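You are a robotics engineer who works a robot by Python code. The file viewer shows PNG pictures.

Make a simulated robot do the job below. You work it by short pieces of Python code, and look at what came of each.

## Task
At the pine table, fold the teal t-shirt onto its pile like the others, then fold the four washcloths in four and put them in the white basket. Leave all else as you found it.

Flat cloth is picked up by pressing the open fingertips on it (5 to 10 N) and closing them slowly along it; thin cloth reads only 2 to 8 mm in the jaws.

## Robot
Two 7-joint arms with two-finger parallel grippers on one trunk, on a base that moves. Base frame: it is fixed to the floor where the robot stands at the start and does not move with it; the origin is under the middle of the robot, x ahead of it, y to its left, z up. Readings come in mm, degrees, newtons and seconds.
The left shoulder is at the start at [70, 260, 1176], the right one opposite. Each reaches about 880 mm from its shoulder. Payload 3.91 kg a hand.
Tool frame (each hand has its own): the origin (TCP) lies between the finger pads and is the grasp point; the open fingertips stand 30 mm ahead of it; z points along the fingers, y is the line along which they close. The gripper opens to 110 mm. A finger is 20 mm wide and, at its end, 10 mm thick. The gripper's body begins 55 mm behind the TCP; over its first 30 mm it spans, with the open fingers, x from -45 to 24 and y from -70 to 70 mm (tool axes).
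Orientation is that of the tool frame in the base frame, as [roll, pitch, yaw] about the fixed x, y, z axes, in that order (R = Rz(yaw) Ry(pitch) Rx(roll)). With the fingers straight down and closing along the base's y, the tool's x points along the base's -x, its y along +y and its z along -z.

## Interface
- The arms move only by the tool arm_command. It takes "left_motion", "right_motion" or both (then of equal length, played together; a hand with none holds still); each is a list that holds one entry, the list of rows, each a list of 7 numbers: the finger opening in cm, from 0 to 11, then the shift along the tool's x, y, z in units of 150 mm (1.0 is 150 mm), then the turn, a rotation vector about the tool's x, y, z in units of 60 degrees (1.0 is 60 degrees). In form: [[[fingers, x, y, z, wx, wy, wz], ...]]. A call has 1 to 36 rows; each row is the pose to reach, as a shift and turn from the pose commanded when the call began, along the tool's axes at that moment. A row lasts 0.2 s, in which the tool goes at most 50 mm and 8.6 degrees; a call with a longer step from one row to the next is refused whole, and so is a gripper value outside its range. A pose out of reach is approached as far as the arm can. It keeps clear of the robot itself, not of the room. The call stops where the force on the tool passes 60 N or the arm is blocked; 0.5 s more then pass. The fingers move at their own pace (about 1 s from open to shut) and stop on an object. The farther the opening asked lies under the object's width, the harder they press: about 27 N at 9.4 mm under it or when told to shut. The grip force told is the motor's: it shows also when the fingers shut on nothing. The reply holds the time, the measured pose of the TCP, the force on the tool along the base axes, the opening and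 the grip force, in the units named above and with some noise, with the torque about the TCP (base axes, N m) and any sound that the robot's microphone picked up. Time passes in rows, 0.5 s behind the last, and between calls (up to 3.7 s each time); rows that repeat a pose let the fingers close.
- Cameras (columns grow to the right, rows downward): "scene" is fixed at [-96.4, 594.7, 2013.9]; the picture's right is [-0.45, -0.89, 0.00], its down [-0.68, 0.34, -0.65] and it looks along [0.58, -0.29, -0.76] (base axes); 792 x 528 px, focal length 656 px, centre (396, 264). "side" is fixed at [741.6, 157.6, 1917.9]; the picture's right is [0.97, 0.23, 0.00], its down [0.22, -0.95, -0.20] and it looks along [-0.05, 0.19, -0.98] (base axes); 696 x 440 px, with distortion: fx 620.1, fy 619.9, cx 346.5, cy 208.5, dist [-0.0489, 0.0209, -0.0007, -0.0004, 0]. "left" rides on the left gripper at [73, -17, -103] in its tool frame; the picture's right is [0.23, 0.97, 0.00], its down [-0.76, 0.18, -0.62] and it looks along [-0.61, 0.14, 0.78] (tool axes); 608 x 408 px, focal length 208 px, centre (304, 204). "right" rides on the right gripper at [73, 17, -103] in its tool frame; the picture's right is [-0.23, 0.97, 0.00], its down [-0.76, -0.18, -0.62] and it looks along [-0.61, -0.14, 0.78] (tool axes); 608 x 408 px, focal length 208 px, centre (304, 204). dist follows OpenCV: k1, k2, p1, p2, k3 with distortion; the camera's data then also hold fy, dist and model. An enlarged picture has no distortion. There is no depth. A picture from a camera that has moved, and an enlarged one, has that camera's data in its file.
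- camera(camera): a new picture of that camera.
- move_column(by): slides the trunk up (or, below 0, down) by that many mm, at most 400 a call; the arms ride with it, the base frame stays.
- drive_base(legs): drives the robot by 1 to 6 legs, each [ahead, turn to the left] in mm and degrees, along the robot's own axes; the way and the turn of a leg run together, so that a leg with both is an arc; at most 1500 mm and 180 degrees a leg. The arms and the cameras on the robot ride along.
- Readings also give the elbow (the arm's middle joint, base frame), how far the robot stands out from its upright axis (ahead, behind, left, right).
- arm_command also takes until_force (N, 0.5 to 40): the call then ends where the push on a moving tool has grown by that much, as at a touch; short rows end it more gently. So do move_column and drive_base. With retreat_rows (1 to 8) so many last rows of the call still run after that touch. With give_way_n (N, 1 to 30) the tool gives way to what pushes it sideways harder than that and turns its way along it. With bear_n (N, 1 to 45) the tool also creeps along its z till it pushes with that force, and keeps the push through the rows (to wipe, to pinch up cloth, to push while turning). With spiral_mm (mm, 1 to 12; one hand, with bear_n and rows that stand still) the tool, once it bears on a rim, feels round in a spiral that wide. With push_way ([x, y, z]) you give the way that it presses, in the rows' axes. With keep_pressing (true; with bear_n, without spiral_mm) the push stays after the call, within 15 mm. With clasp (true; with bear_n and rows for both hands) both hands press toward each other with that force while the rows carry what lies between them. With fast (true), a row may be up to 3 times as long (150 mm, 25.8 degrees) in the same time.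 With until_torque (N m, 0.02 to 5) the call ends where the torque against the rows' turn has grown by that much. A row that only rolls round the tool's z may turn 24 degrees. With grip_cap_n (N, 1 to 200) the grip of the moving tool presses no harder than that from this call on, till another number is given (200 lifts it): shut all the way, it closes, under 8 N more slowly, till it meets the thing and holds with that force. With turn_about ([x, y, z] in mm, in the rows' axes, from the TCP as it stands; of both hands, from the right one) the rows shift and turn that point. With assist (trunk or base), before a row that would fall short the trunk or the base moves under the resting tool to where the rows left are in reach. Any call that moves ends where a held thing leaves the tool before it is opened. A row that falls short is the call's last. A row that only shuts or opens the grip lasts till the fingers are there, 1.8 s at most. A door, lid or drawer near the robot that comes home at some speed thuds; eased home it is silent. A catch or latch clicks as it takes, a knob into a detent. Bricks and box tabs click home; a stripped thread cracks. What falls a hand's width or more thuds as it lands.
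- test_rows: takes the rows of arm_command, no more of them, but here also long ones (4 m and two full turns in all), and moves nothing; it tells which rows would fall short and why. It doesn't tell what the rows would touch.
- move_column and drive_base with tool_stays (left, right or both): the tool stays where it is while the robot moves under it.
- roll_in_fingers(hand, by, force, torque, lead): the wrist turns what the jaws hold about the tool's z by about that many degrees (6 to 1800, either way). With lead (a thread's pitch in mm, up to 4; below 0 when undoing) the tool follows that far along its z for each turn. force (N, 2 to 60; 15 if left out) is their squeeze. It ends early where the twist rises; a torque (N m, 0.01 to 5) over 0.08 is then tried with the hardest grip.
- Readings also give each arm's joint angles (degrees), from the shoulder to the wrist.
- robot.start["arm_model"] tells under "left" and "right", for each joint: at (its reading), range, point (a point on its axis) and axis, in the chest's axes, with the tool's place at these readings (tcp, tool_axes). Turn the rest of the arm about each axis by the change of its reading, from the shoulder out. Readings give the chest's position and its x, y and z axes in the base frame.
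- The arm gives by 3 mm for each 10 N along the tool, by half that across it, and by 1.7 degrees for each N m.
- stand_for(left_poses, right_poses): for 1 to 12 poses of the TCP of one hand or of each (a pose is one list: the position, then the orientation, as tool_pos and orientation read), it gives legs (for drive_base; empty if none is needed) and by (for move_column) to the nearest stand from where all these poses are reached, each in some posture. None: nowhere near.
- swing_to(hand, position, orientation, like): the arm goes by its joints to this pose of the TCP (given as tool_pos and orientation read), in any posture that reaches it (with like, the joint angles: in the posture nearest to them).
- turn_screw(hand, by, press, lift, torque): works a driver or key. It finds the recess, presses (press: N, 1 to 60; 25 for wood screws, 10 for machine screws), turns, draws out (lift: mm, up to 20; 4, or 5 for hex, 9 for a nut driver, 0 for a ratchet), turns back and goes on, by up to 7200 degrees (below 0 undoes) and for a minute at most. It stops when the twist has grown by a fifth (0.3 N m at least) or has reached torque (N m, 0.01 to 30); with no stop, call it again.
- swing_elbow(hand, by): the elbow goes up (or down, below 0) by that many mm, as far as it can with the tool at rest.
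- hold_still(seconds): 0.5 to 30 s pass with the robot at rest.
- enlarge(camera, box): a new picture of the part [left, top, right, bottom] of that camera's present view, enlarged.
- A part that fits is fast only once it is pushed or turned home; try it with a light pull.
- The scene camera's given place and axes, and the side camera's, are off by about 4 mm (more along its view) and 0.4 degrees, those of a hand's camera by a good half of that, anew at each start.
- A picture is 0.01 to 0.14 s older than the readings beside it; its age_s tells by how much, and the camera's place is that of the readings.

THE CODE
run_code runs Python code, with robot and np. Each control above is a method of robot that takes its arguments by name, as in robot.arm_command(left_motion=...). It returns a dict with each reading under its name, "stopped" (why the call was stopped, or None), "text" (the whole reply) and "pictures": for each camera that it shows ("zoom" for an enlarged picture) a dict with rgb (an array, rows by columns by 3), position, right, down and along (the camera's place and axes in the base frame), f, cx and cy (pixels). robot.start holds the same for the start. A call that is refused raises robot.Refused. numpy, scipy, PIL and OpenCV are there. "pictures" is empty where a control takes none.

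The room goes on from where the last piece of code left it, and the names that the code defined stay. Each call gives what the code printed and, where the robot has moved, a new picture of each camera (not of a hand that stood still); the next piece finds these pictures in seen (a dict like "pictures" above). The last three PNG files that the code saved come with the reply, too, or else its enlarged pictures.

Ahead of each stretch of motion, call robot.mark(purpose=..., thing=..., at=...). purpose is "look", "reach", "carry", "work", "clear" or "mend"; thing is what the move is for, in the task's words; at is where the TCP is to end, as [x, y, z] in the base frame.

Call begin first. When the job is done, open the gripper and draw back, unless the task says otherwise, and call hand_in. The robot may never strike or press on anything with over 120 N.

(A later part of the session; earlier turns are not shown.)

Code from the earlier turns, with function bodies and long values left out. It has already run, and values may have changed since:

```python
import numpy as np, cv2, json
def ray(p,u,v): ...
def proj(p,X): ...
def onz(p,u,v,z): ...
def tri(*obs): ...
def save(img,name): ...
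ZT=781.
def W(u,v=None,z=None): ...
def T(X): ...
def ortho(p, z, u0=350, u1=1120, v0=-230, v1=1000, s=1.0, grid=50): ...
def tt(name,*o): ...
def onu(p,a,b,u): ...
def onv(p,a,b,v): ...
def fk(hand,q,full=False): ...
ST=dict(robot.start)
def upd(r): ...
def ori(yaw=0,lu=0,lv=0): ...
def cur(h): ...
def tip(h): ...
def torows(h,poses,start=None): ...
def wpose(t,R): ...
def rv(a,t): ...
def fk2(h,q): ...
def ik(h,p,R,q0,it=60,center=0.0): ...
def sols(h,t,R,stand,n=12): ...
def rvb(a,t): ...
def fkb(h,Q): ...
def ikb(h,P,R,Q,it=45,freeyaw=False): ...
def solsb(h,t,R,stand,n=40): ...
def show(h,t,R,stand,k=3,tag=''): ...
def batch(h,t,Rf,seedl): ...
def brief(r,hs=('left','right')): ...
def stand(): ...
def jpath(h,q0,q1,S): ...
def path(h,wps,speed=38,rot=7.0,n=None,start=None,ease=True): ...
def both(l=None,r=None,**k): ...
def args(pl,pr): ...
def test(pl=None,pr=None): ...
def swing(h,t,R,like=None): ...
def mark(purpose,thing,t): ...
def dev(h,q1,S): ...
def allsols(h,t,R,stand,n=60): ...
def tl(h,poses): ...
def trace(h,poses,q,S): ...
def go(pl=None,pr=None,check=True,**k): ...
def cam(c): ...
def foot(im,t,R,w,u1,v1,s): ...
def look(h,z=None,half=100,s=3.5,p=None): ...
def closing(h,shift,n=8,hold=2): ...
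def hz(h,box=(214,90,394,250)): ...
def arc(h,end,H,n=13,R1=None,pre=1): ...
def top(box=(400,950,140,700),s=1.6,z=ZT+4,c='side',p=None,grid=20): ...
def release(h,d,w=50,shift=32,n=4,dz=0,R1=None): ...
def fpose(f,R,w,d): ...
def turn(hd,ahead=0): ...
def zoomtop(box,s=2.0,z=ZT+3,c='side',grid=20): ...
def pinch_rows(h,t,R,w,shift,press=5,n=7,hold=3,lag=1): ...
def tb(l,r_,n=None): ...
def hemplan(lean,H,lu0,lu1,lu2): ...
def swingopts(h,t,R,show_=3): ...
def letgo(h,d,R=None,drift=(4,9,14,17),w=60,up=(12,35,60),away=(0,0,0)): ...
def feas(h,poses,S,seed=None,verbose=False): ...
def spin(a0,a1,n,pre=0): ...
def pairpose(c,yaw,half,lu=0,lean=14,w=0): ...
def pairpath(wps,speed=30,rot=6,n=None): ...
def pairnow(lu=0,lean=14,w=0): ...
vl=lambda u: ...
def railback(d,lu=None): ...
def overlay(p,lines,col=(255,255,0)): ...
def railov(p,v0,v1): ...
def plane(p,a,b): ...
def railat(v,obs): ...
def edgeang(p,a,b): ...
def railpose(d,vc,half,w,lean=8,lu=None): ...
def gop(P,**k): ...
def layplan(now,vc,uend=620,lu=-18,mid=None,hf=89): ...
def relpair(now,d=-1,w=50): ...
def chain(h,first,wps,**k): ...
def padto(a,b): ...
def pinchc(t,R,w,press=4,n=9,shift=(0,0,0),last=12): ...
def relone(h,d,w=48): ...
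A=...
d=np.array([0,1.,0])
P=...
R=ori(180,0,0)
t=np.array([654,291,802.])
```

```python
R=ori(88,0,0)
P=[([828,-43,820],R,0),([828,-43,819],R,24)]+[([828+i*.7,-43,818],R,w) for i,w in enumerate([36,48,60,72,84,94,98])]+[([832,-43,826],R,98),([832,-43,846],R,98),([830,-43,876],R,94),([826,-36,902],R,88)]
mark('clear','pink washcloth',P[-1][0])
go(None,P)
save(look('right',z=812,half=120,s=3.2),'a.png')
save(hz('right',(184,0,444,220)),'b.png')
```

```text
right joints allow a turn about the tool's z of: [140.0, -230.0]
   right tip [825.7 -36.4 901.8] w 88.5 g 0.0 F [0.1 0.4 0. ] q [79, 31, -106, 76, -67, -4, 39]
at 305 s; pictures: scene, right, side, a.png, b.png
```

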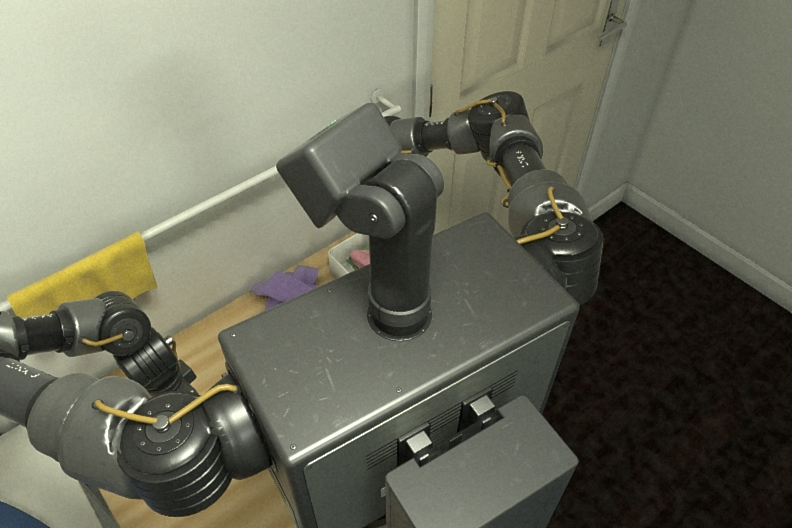

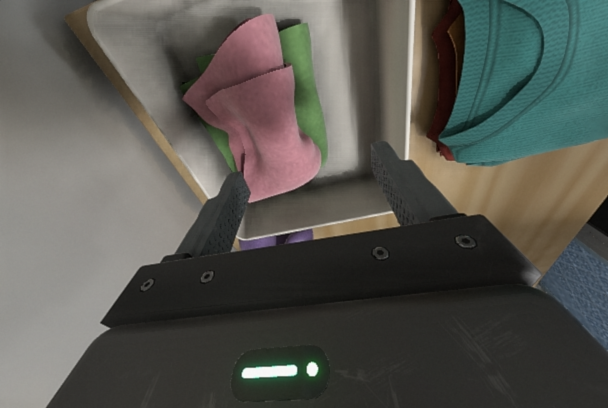

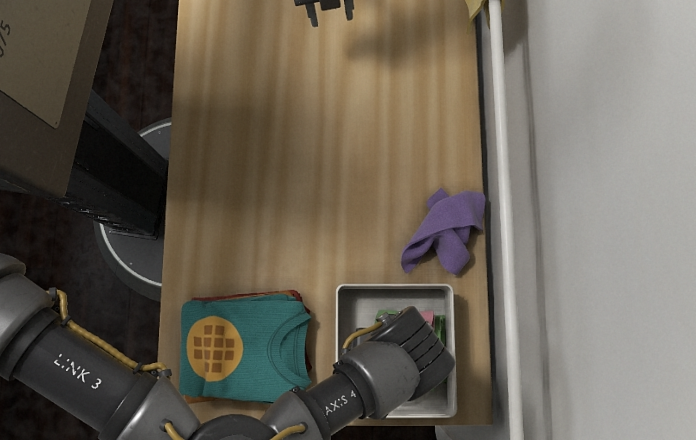

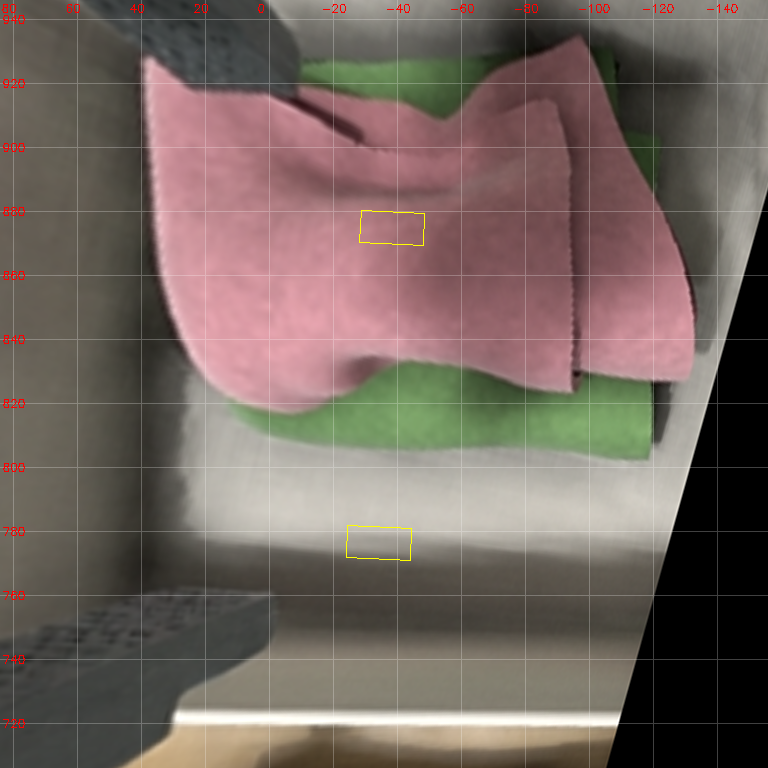

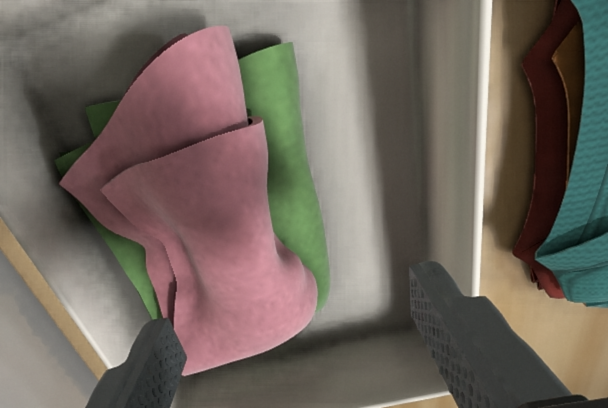

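```python
R=ori(88,0,0);t=np.array([838,-52,822.])
mark('mend','pink washcloth',t)
go(None,path('right',[([838,-52,868],R,34),(t,R,32)],speed=14,start=(*cur('right'),88)))
save(hz('right',(194,30,434,230)),'a.png')
```

```text
right joints allow a turn about the tool's z of: [360.0, -220.0]
   right tip [838.6 -52.2 822.4] w 30.9 g 1.0 F [ 0.2 -0.   4.5] q [72, 25, -109, 58, -59, 0, 28]
at 307 s; pictures: scene, right, side, a.png
```

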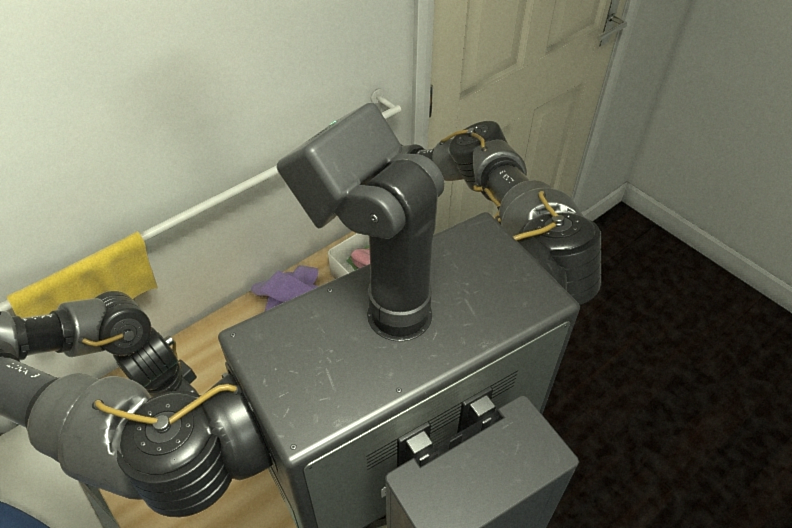

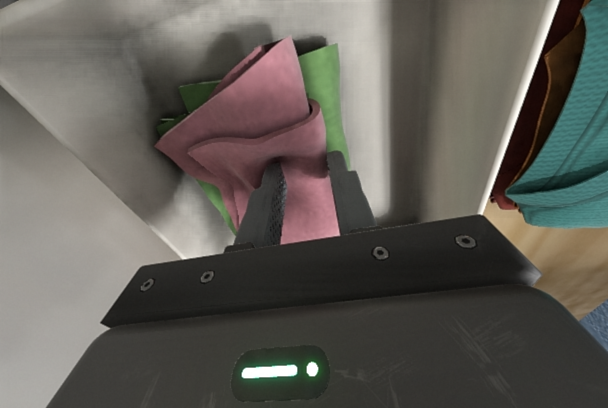

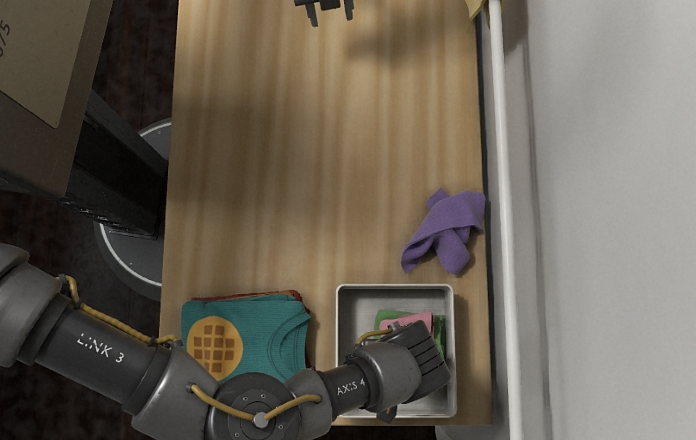

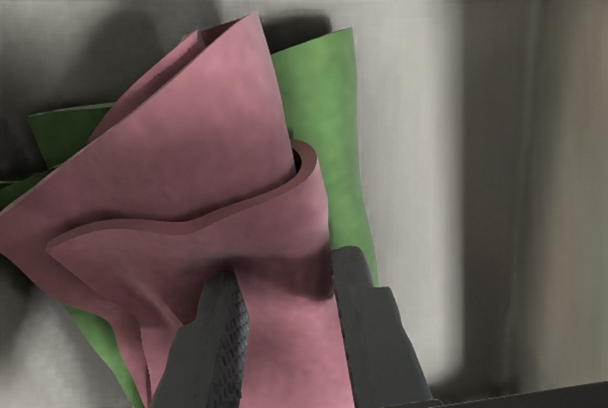

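```python
t=np.array([838,-52,821.])
P=[(t+[a,0,0],R,w) for a,w in [(1,26),(2,18),(3,0),(3,0),(3,0)]]+[(t+[a,0,b],R,0) for a,b in [(2,8),(-3,20),(-10,28),(-15,30)]]
go(None,P)
save(hz('right',(194,30,434,230)),'a.png')
```

```text
right joints allow a turn about the tool's z of: [150.0, -220.0]
   right tip [822.1 -51.6 849.4] w 9.9 g 23.2 F [-0.2  0.3 -0.1] q [75, 30, -109, 68, -61, -3, 33]
at 309 s; pictures: scene, right, side, a.png
```

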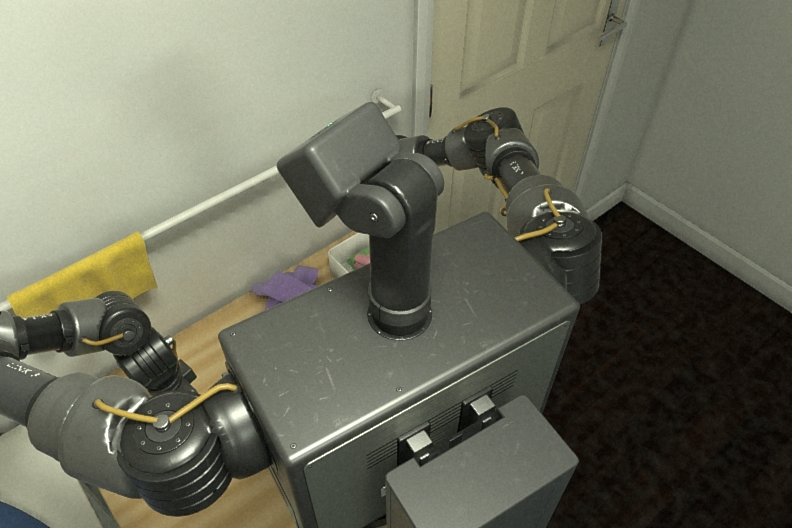

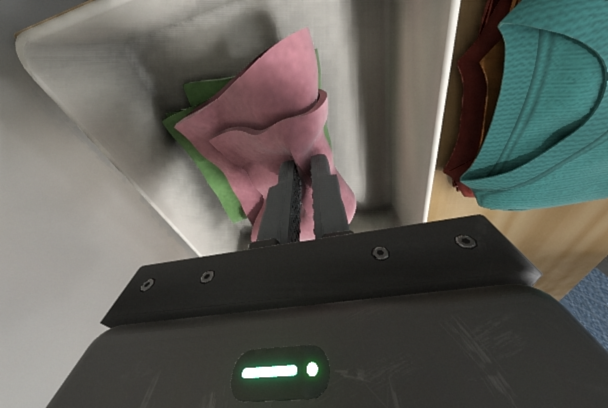

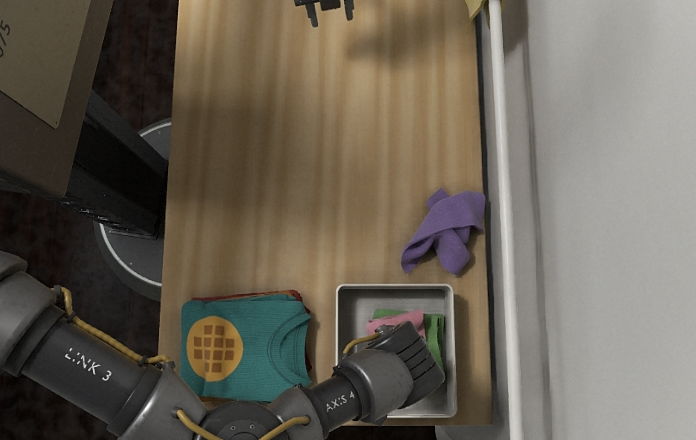

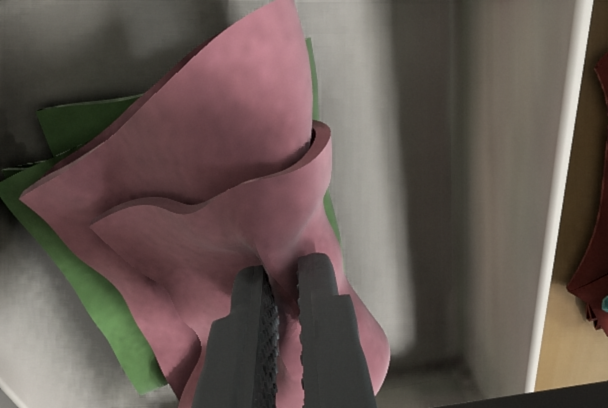

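```python
save(look('right',z=822,half=120,s=3.2),'a.png')
save(zoomtop((740,950,-160,70),s=3.2,z=815),'b.png')
save(robot.enlarge(camera='scene',box=[320,225,390,290])['pictures']['zoom']['rgb'],'c.png')
```

```text
at 309 s; pictures: a.png, b.png, c.png
```

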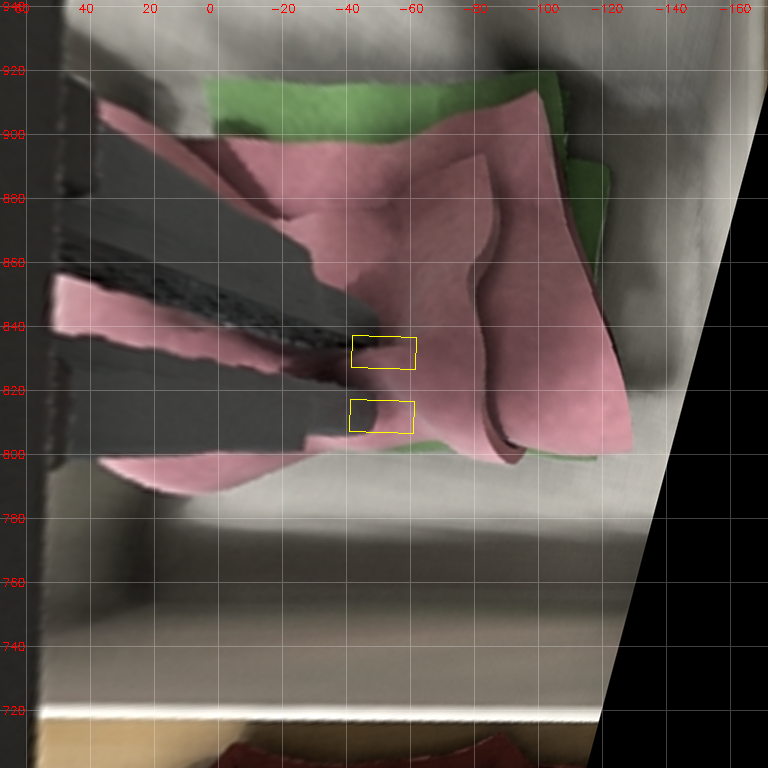

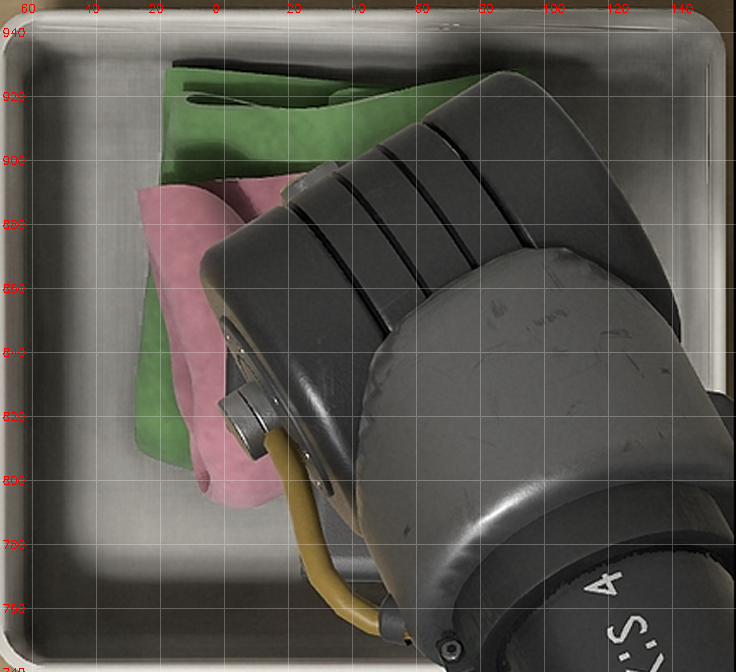

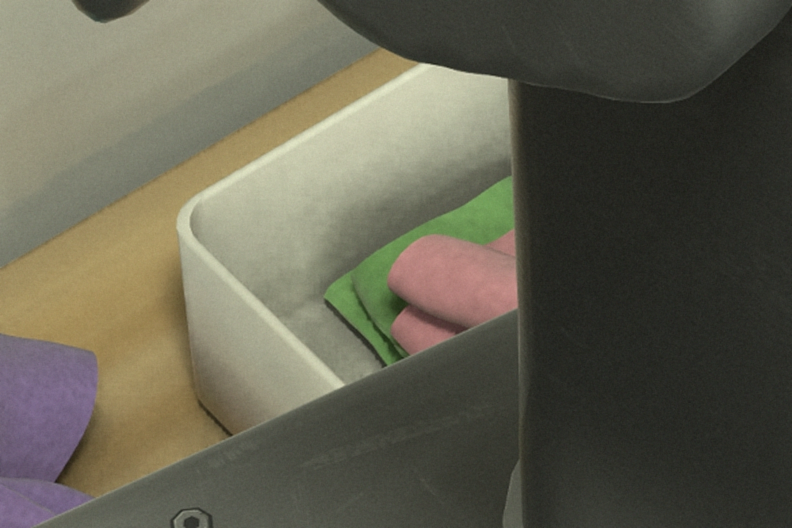

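```python
P=[([821,-52,844],R,0),([819,-52,841],R,30),([817,-52,841],R,55),([816,-52,846],R,75),([817,-50,868],R,80),([820,-40,898],R,80)]
mark('clear','pink washcloth',P[-1][0])
go(None,P)
save(look('right',z=815,half=120,s=3.2),'a.png')
save(hz('right',(184,0,444,220)),'b.png')
save(robot.enlarge(camera='scene',box=[320,225,390,290])['pictures']['zoom']['rgb'],'c.png')
```

```text
right joints allow a turn about the tool's z of: [140.0, -230.0]
   right tip [820.1 -39.8 898.2] w 80.4 g 0.0 F [0.4 0.1 0.4] q [79, 32, -106, 77, -67, -5, 39]
at 311 s; pictures: scene, right, side, a.png, b.png, c.png
```

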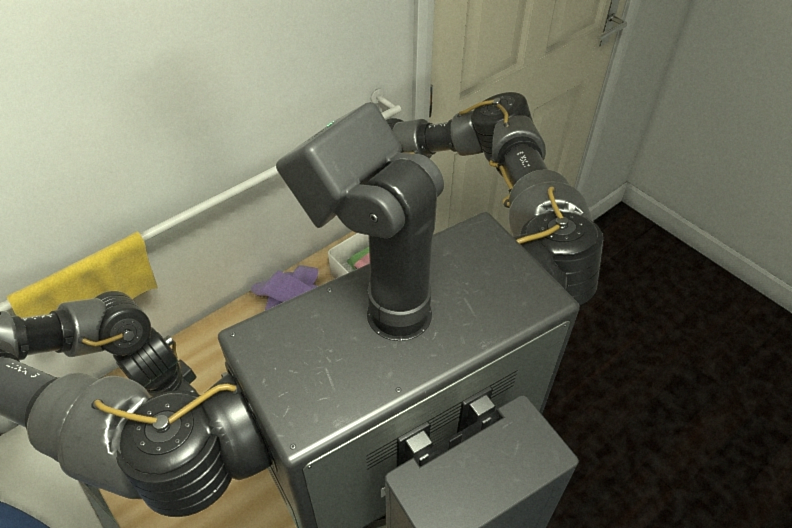

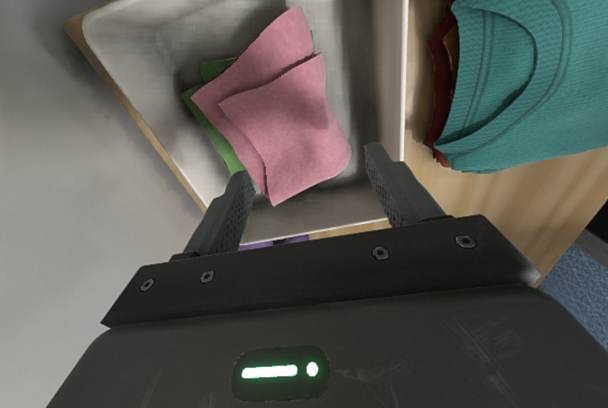

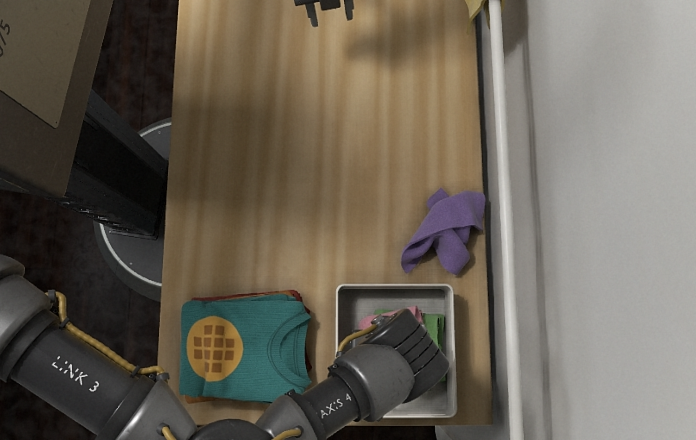

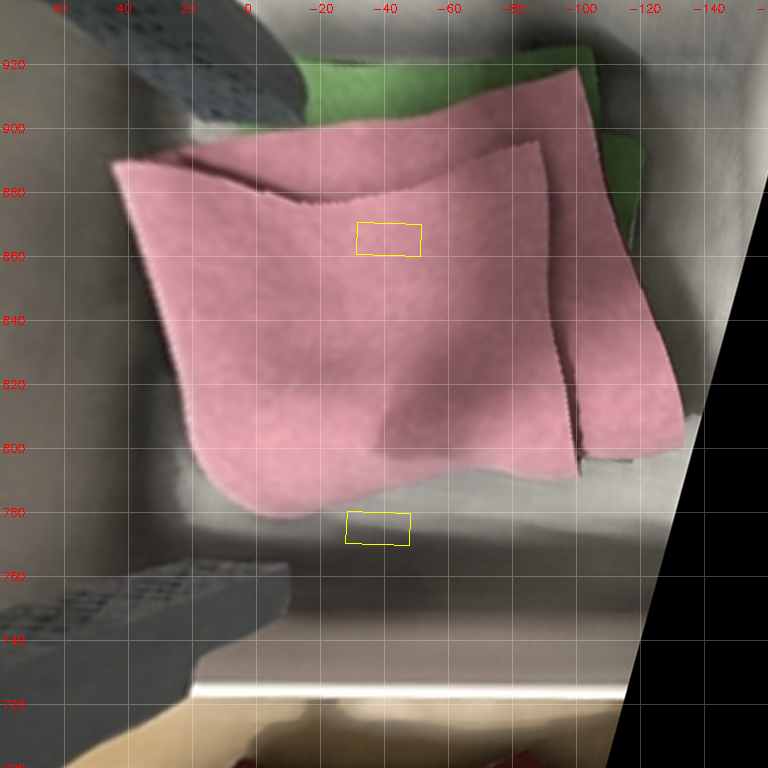

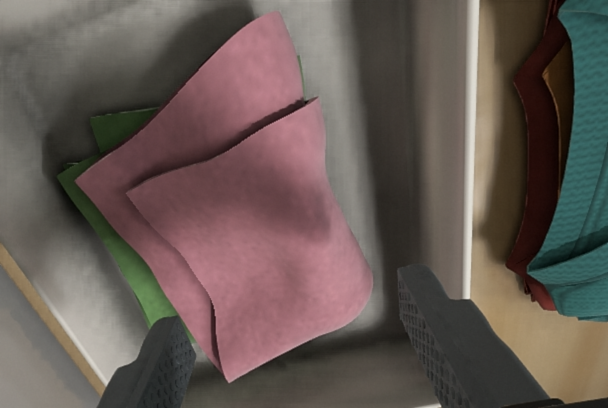

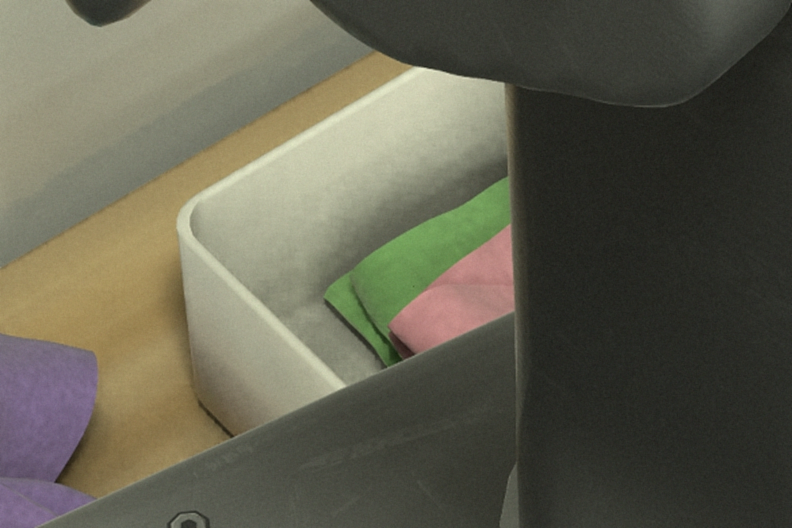

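```python
pa=robot.enlarge(camera='side',box=[385,175,505,285])['pictures']['zoom'];save(pa['rgb'],'a.png')
pb=robot.enlarge(camera='scene',box=[236,250,336,317])['pictures']['zoom'];save(pb['rgb'],'b.png')
save(ortho(pa,795,840,1020,70,270,4.5,20),'c.png')
```

```text
at 311 s; pictures: a.png, b.png, c.png
```

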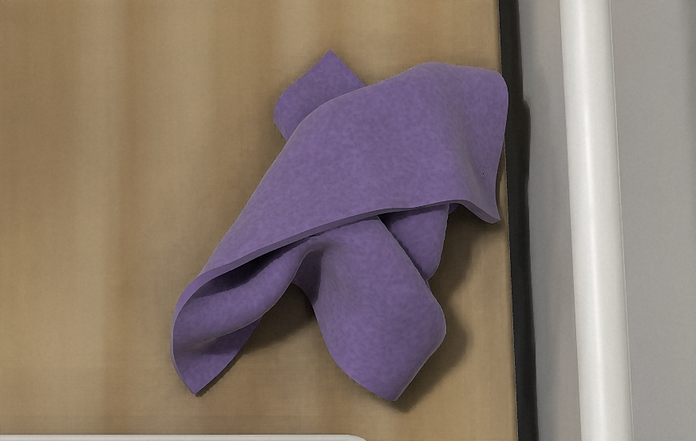

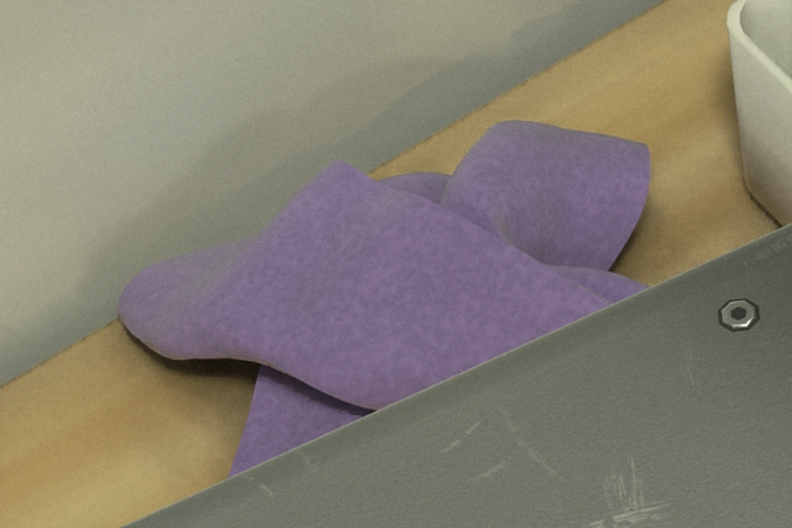

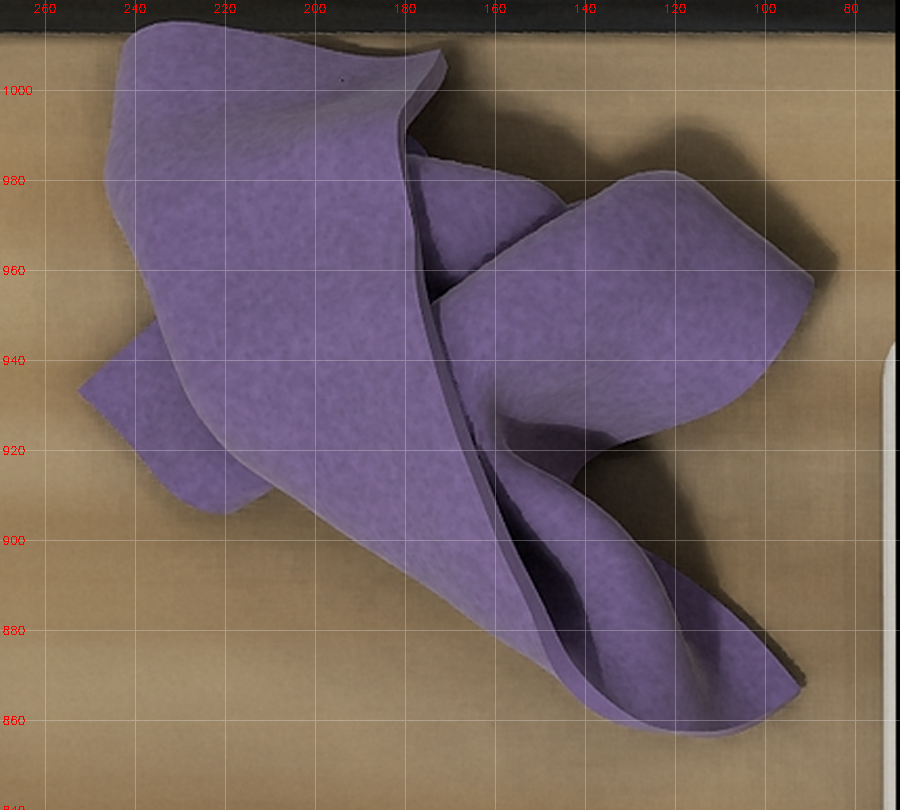

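```python
p0=cam('right')
R=ori(90,-6,0)
mark('reach','purple washcloth',[858,112,790])
go(None,path('right',[([835,40,905],ori(90,-3,0),50),([848,104,868],R,32)],speed=30,start=(*cur('right'),80)))
p1=cam('right');pz1=robot.enlarge(camera='right',box=[130,70,400,250])['pictures']['zoom'];save(pz1['rgb'],'a.png')
save(look('right',z=795,half=100,s=4),'b.png')
```

```text
right joints allow a turn about the tool's z of: [140.0, -240.0]
   right tip [847.8 103.2 867.5] w 32.1 g 0.0 F [ 0.   0.  -0.2] q [75, 16, -106, 74, -63, -13, 49]
at 313 s; pictures: scene, right, side, a.png, b.png
```

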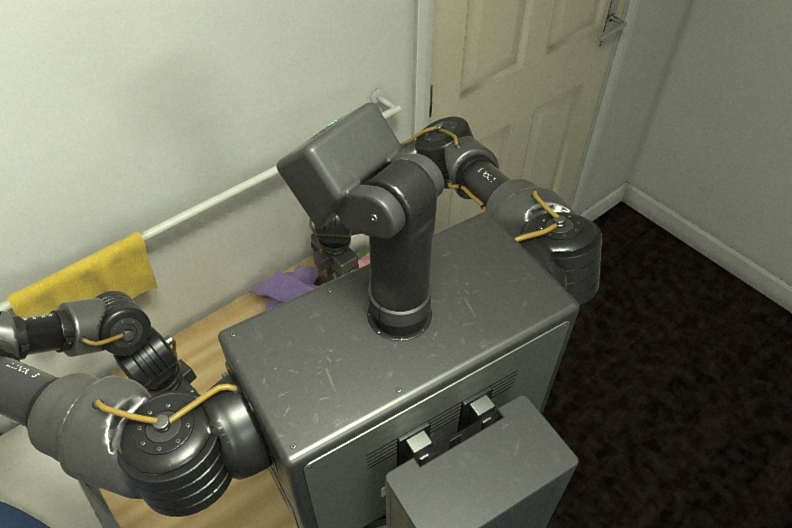

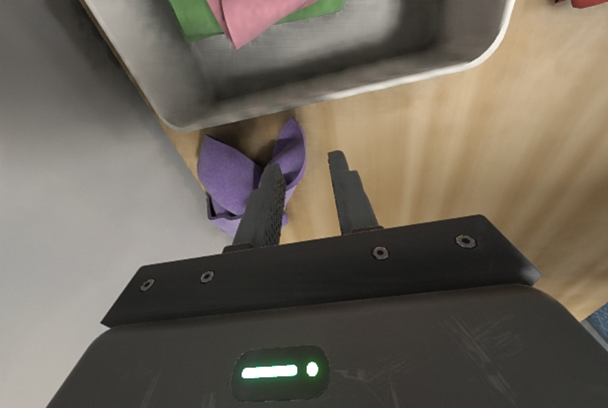

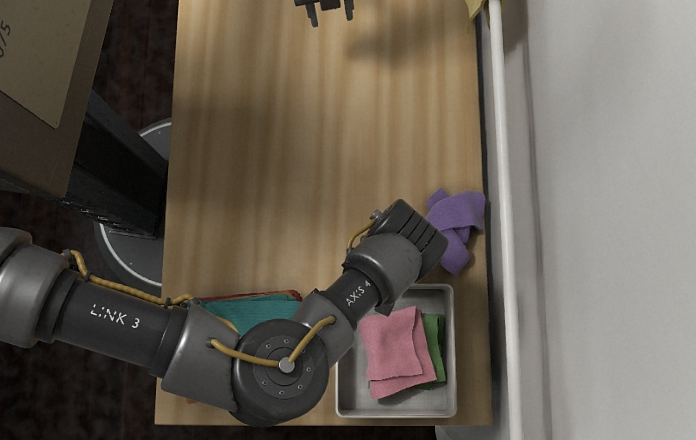

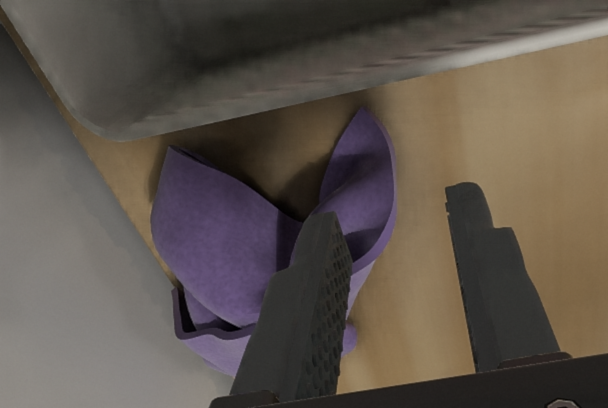

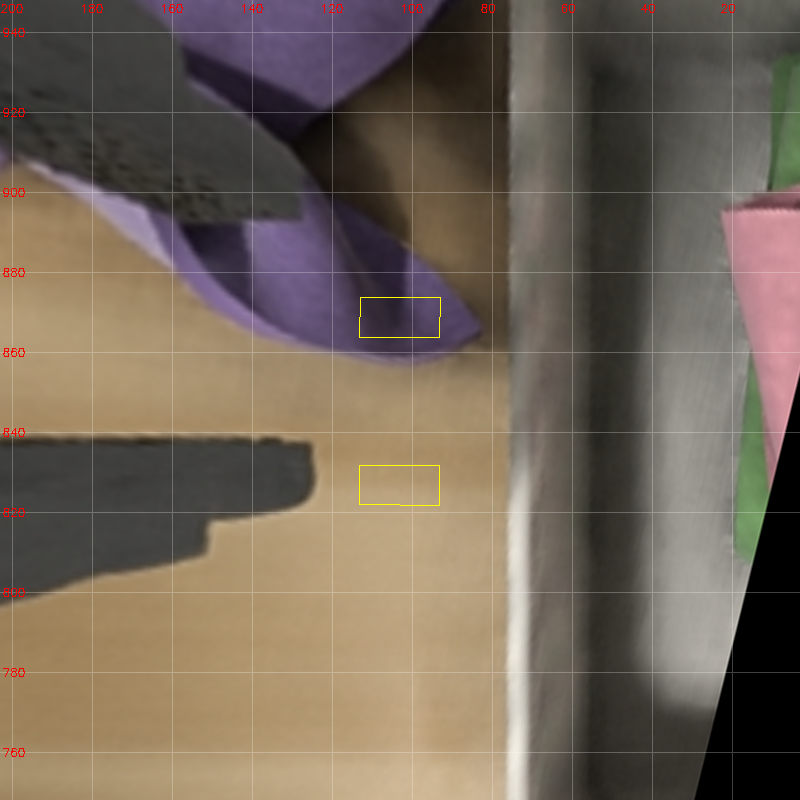

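```python
R=ori(90,-6,0);t=np.array([860,104,787.])
go(None,path('right',[([857,104,820],R,26),(t,R,26)],speed=20,start=(*cur('right'),32)))
go(None,pinchc(t,R,26,press=2,n=3,shift=(2,0,0),last=12),bear_n=6)
save(hz('right',(194,70,414,240)),'a.png')
```

```text
right joints allow a turn about the tool's z of: [290.0, -230.0]
   right tip [860.1 105.  787.3] w 26.1 g 0.2 F [ 0.4 -0.1  0.6] q [67, 10, -109, 56, -54, -10, 38]
   right joints allow a turn about the tool's z of: [290.0, -230.0]
   right tip [863.7 103.8 784.3] w 4.2 g 27.6 F [0.3 0.  6.5] q [67, 9, -109, 54, -54, -10, 38]
at 317 s; pictures: scene, right, side, a.png
```

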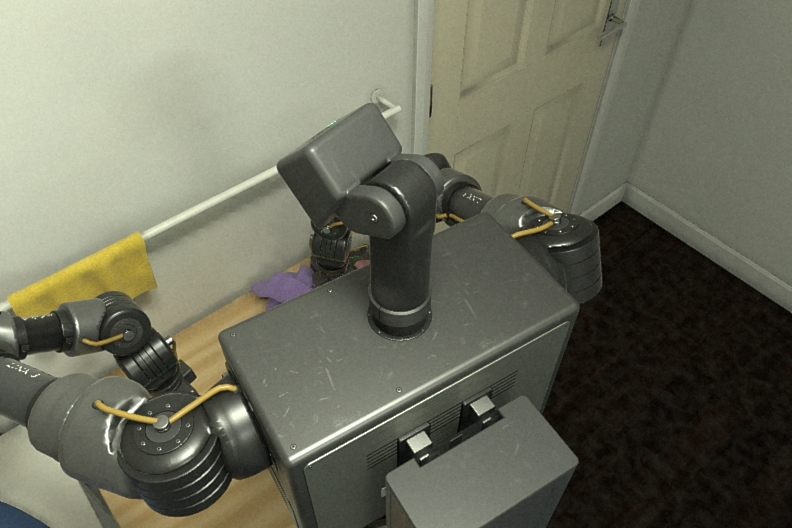

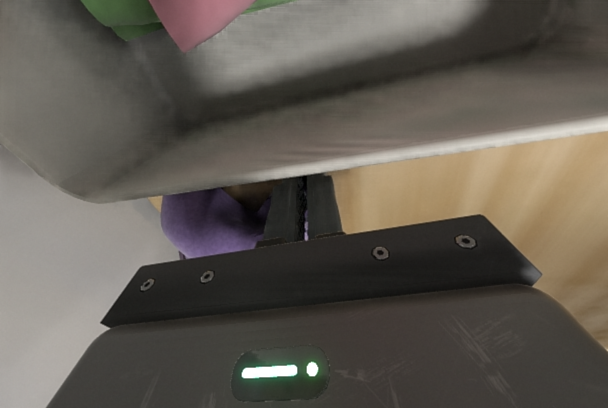

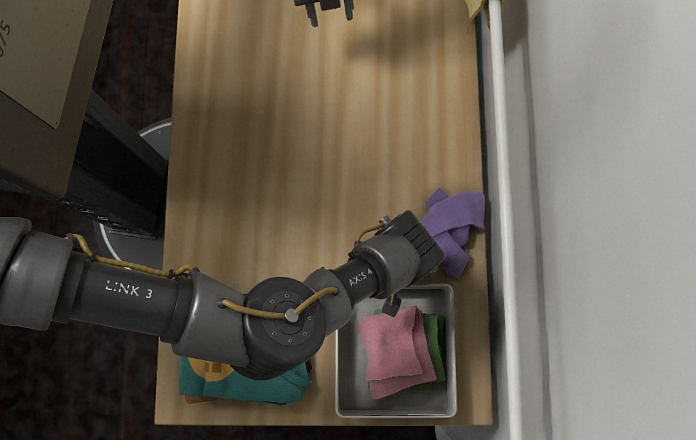

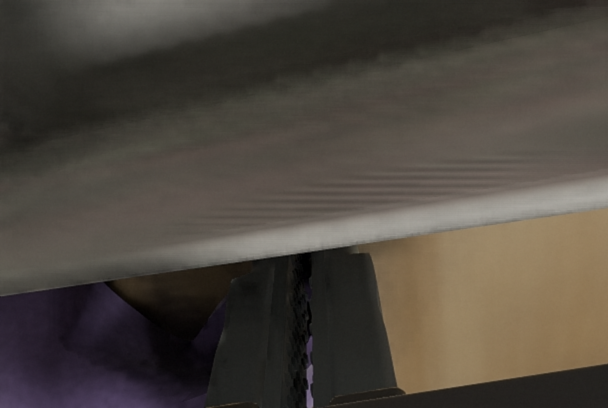

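```python
mark('work','purple washcloth',[800,250,1100])
go(None,path('right',[([860,130,870],ori(90,-8,0),0),([835,205,1000],ori(90,-12,-4),0),([800,250,1100],ori(90,-14,-8),0)],speed=32))
save(hz('right',(194,70,414,240)),'a.png')
save(robot.enlarge(camera='scene',box=[140,150,350,350])['pictures']['zoom']['rgb'],'b.png')
save(cam('left')['rgb'],'c.png')
```

```text
right joints allow a turn about the tool's z of: [80.0, -270.0]
   right tip [ 799.3  249.8 1097.4] w 3.9 g 26.8 F [ 0.1  0.3 -0.4] q [102, 9, -102, 109, -68, -6, 91]
at 322 s; pictures: scene, right, side, a.png, b.png, c.png
```

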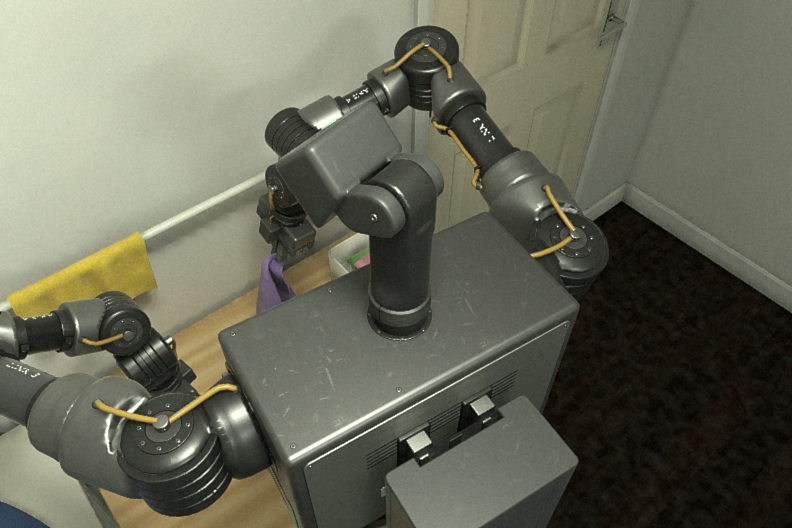

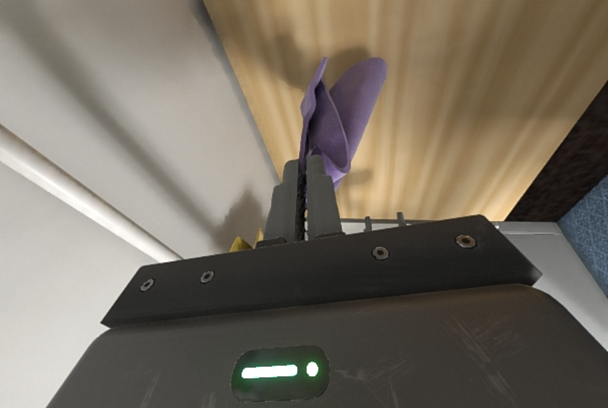

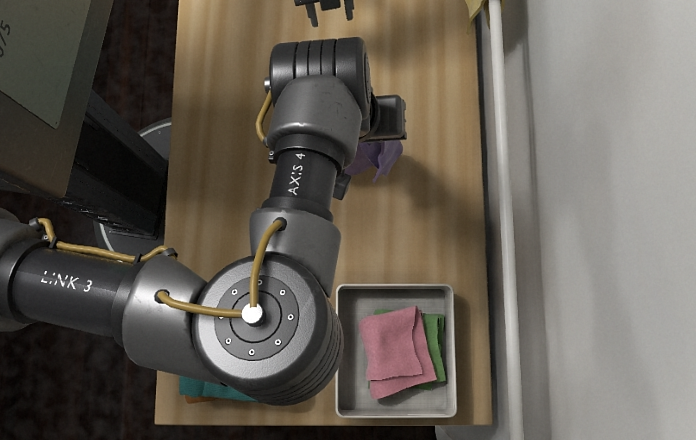

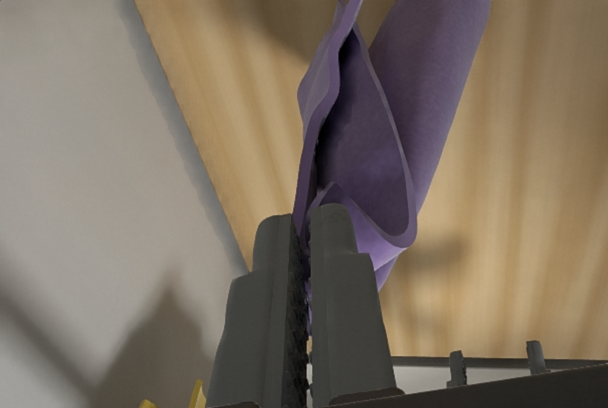

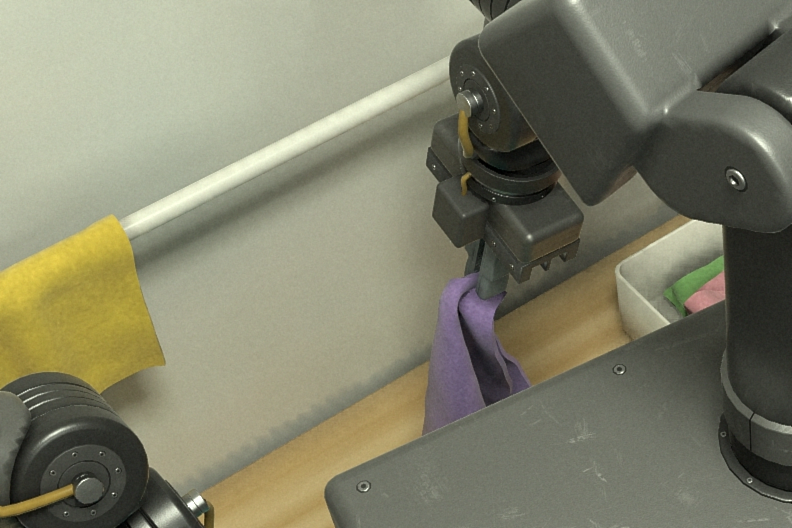

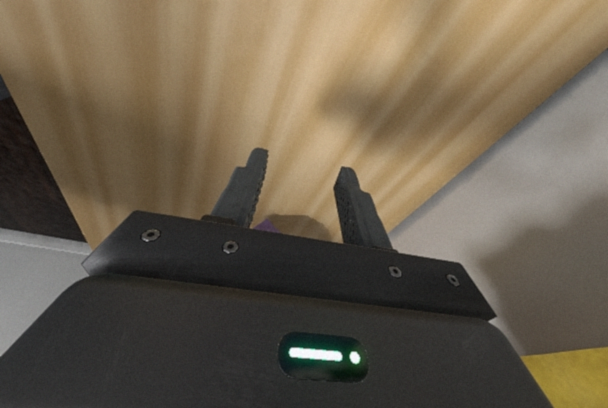

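```python
pr_=robot.enlarge(camera='right',box=[240,40,420,210])['pictures']['zoom'];save(pr_['rgb'],'a.png')
ps_=robot.enlarge(camera='side',box=[325,115,425,205])['pictures']['zoom'];save(ps_['rgb'],'b.png')
pc_=robot.enlarge(camera='scene',box=[230,240,330,320])['pictures']['zoom'];save(pc_['rgb'],'c.png')
print(T(pr_['position']).round())
```

```text
[ 754.  158. 1211.]
at 325 s; pictures: a.png, b.png, c.png
```

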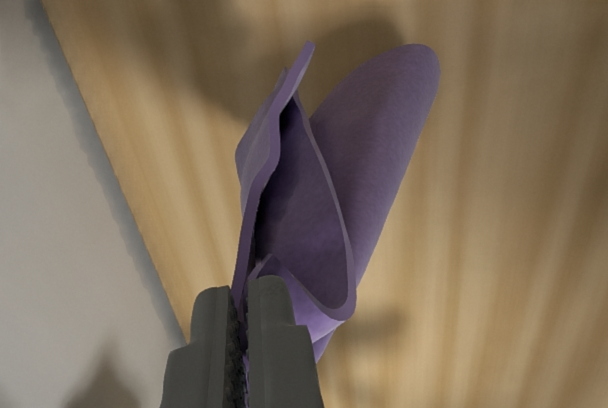

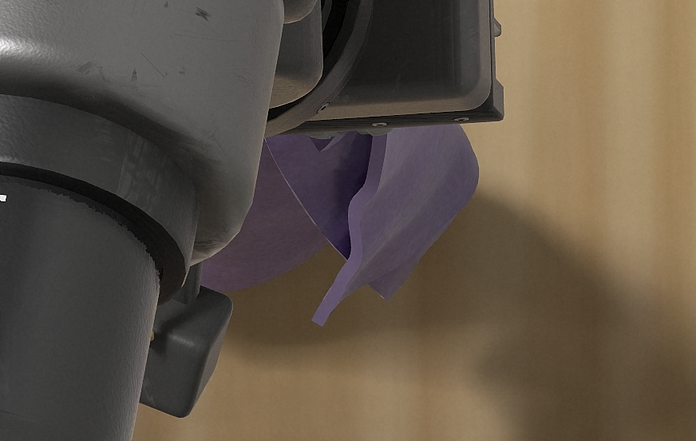

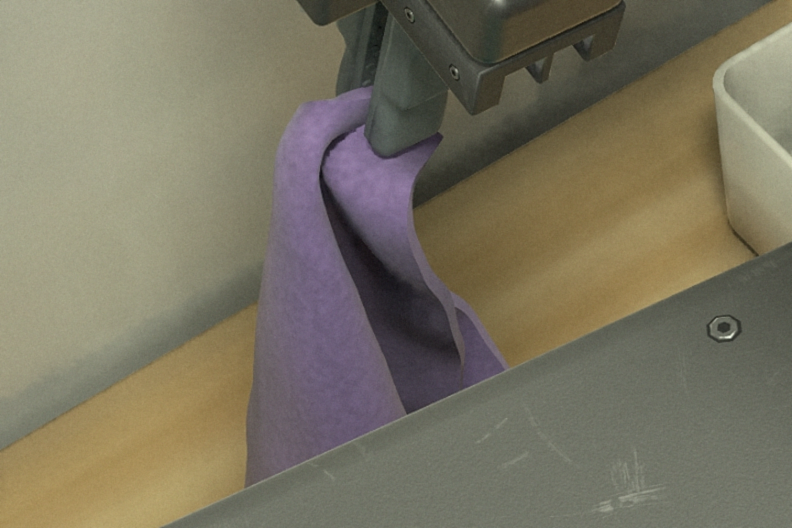

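```python
tt('c1',(pr_,310,44),(ps_,318,322))
tt('c1s',(pr_,310,44),(ps_,318,322),(pc_,440,135))
tt('c2',(pr_,285,70),(ps_,385,298))
tt('kink',(pr_,270,160),(ps_,355,210))
tt('bulge',(pr_,237,155),(ps_,478,175))
tt('lobe',(pr_,410,45),(ps_,225,290))
tt('e',(pr_,345,310),(pc_,325,175))
tt('e2',(pr_,330,180),(ps_,290,180))
pl_=robot.enlarge(camera='left',box=[220,180,340,260])['pictures']['zoom'];save(pl_['rgb'],'a.png')
print(T(onz(pl_,250,210,783)))
```

```text
c1 [793. 221. 955.] [3.5, 3.5]
c1s [ 794.  209. 1053.] [20.6, 9.0, 29.0]
c2 [820. 249. 879.] [3.5, 3.5]
kink [ 805.  245. 1008.] [3.0, 3.0]
bulge [854. 288. 896.] [5.5, 5.5]
lobe [ 759.   78. 1534.] [5.9, 5.9]
e [ 783.  269. 1088.] [13.9, 13.9]
e2 [784. 261. 995.] [0.9, 0.9]
[764.84287401 285.32203264 783.        ]
at 325 s; pictures: a.png
```

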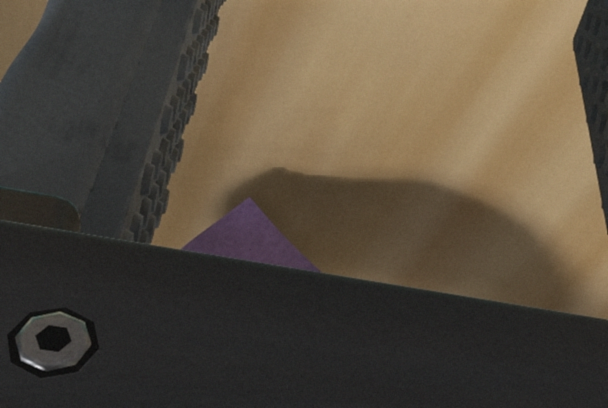

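```python
wp=[([835,268,1112],ori(160,-14,-6),0),([858,278,1104],ori(222,-14,-4),0),([820,262,1055],ori(236,-14,-4),0),([745,232,985],ori(240,-14,-4),0)]
P=path('right',wp,speed=30,rot=7.4)
print(len(P))
go(None,P)
save(cam('right')['rgb'],'a.png')
save(top(box=(560,1020,80,520),s=1.9),'b.png')
save(robot.enlarge(camera='left',box=[180,130,400,270])['pictures']['zoom']['rgb'],'c.png')
```

```text
28
   right joints allow a turn about the tool's z of: [220.0, -130.0]
   right tip [745.3 232.2 985. ] w 2.7 g 27.0 F [0.3 0.2 0. ] q [101, 1, -126, 116, -52, -18, -49]
at 332 s; pictures: scene, right, side, a.png, b.png, c.png
```

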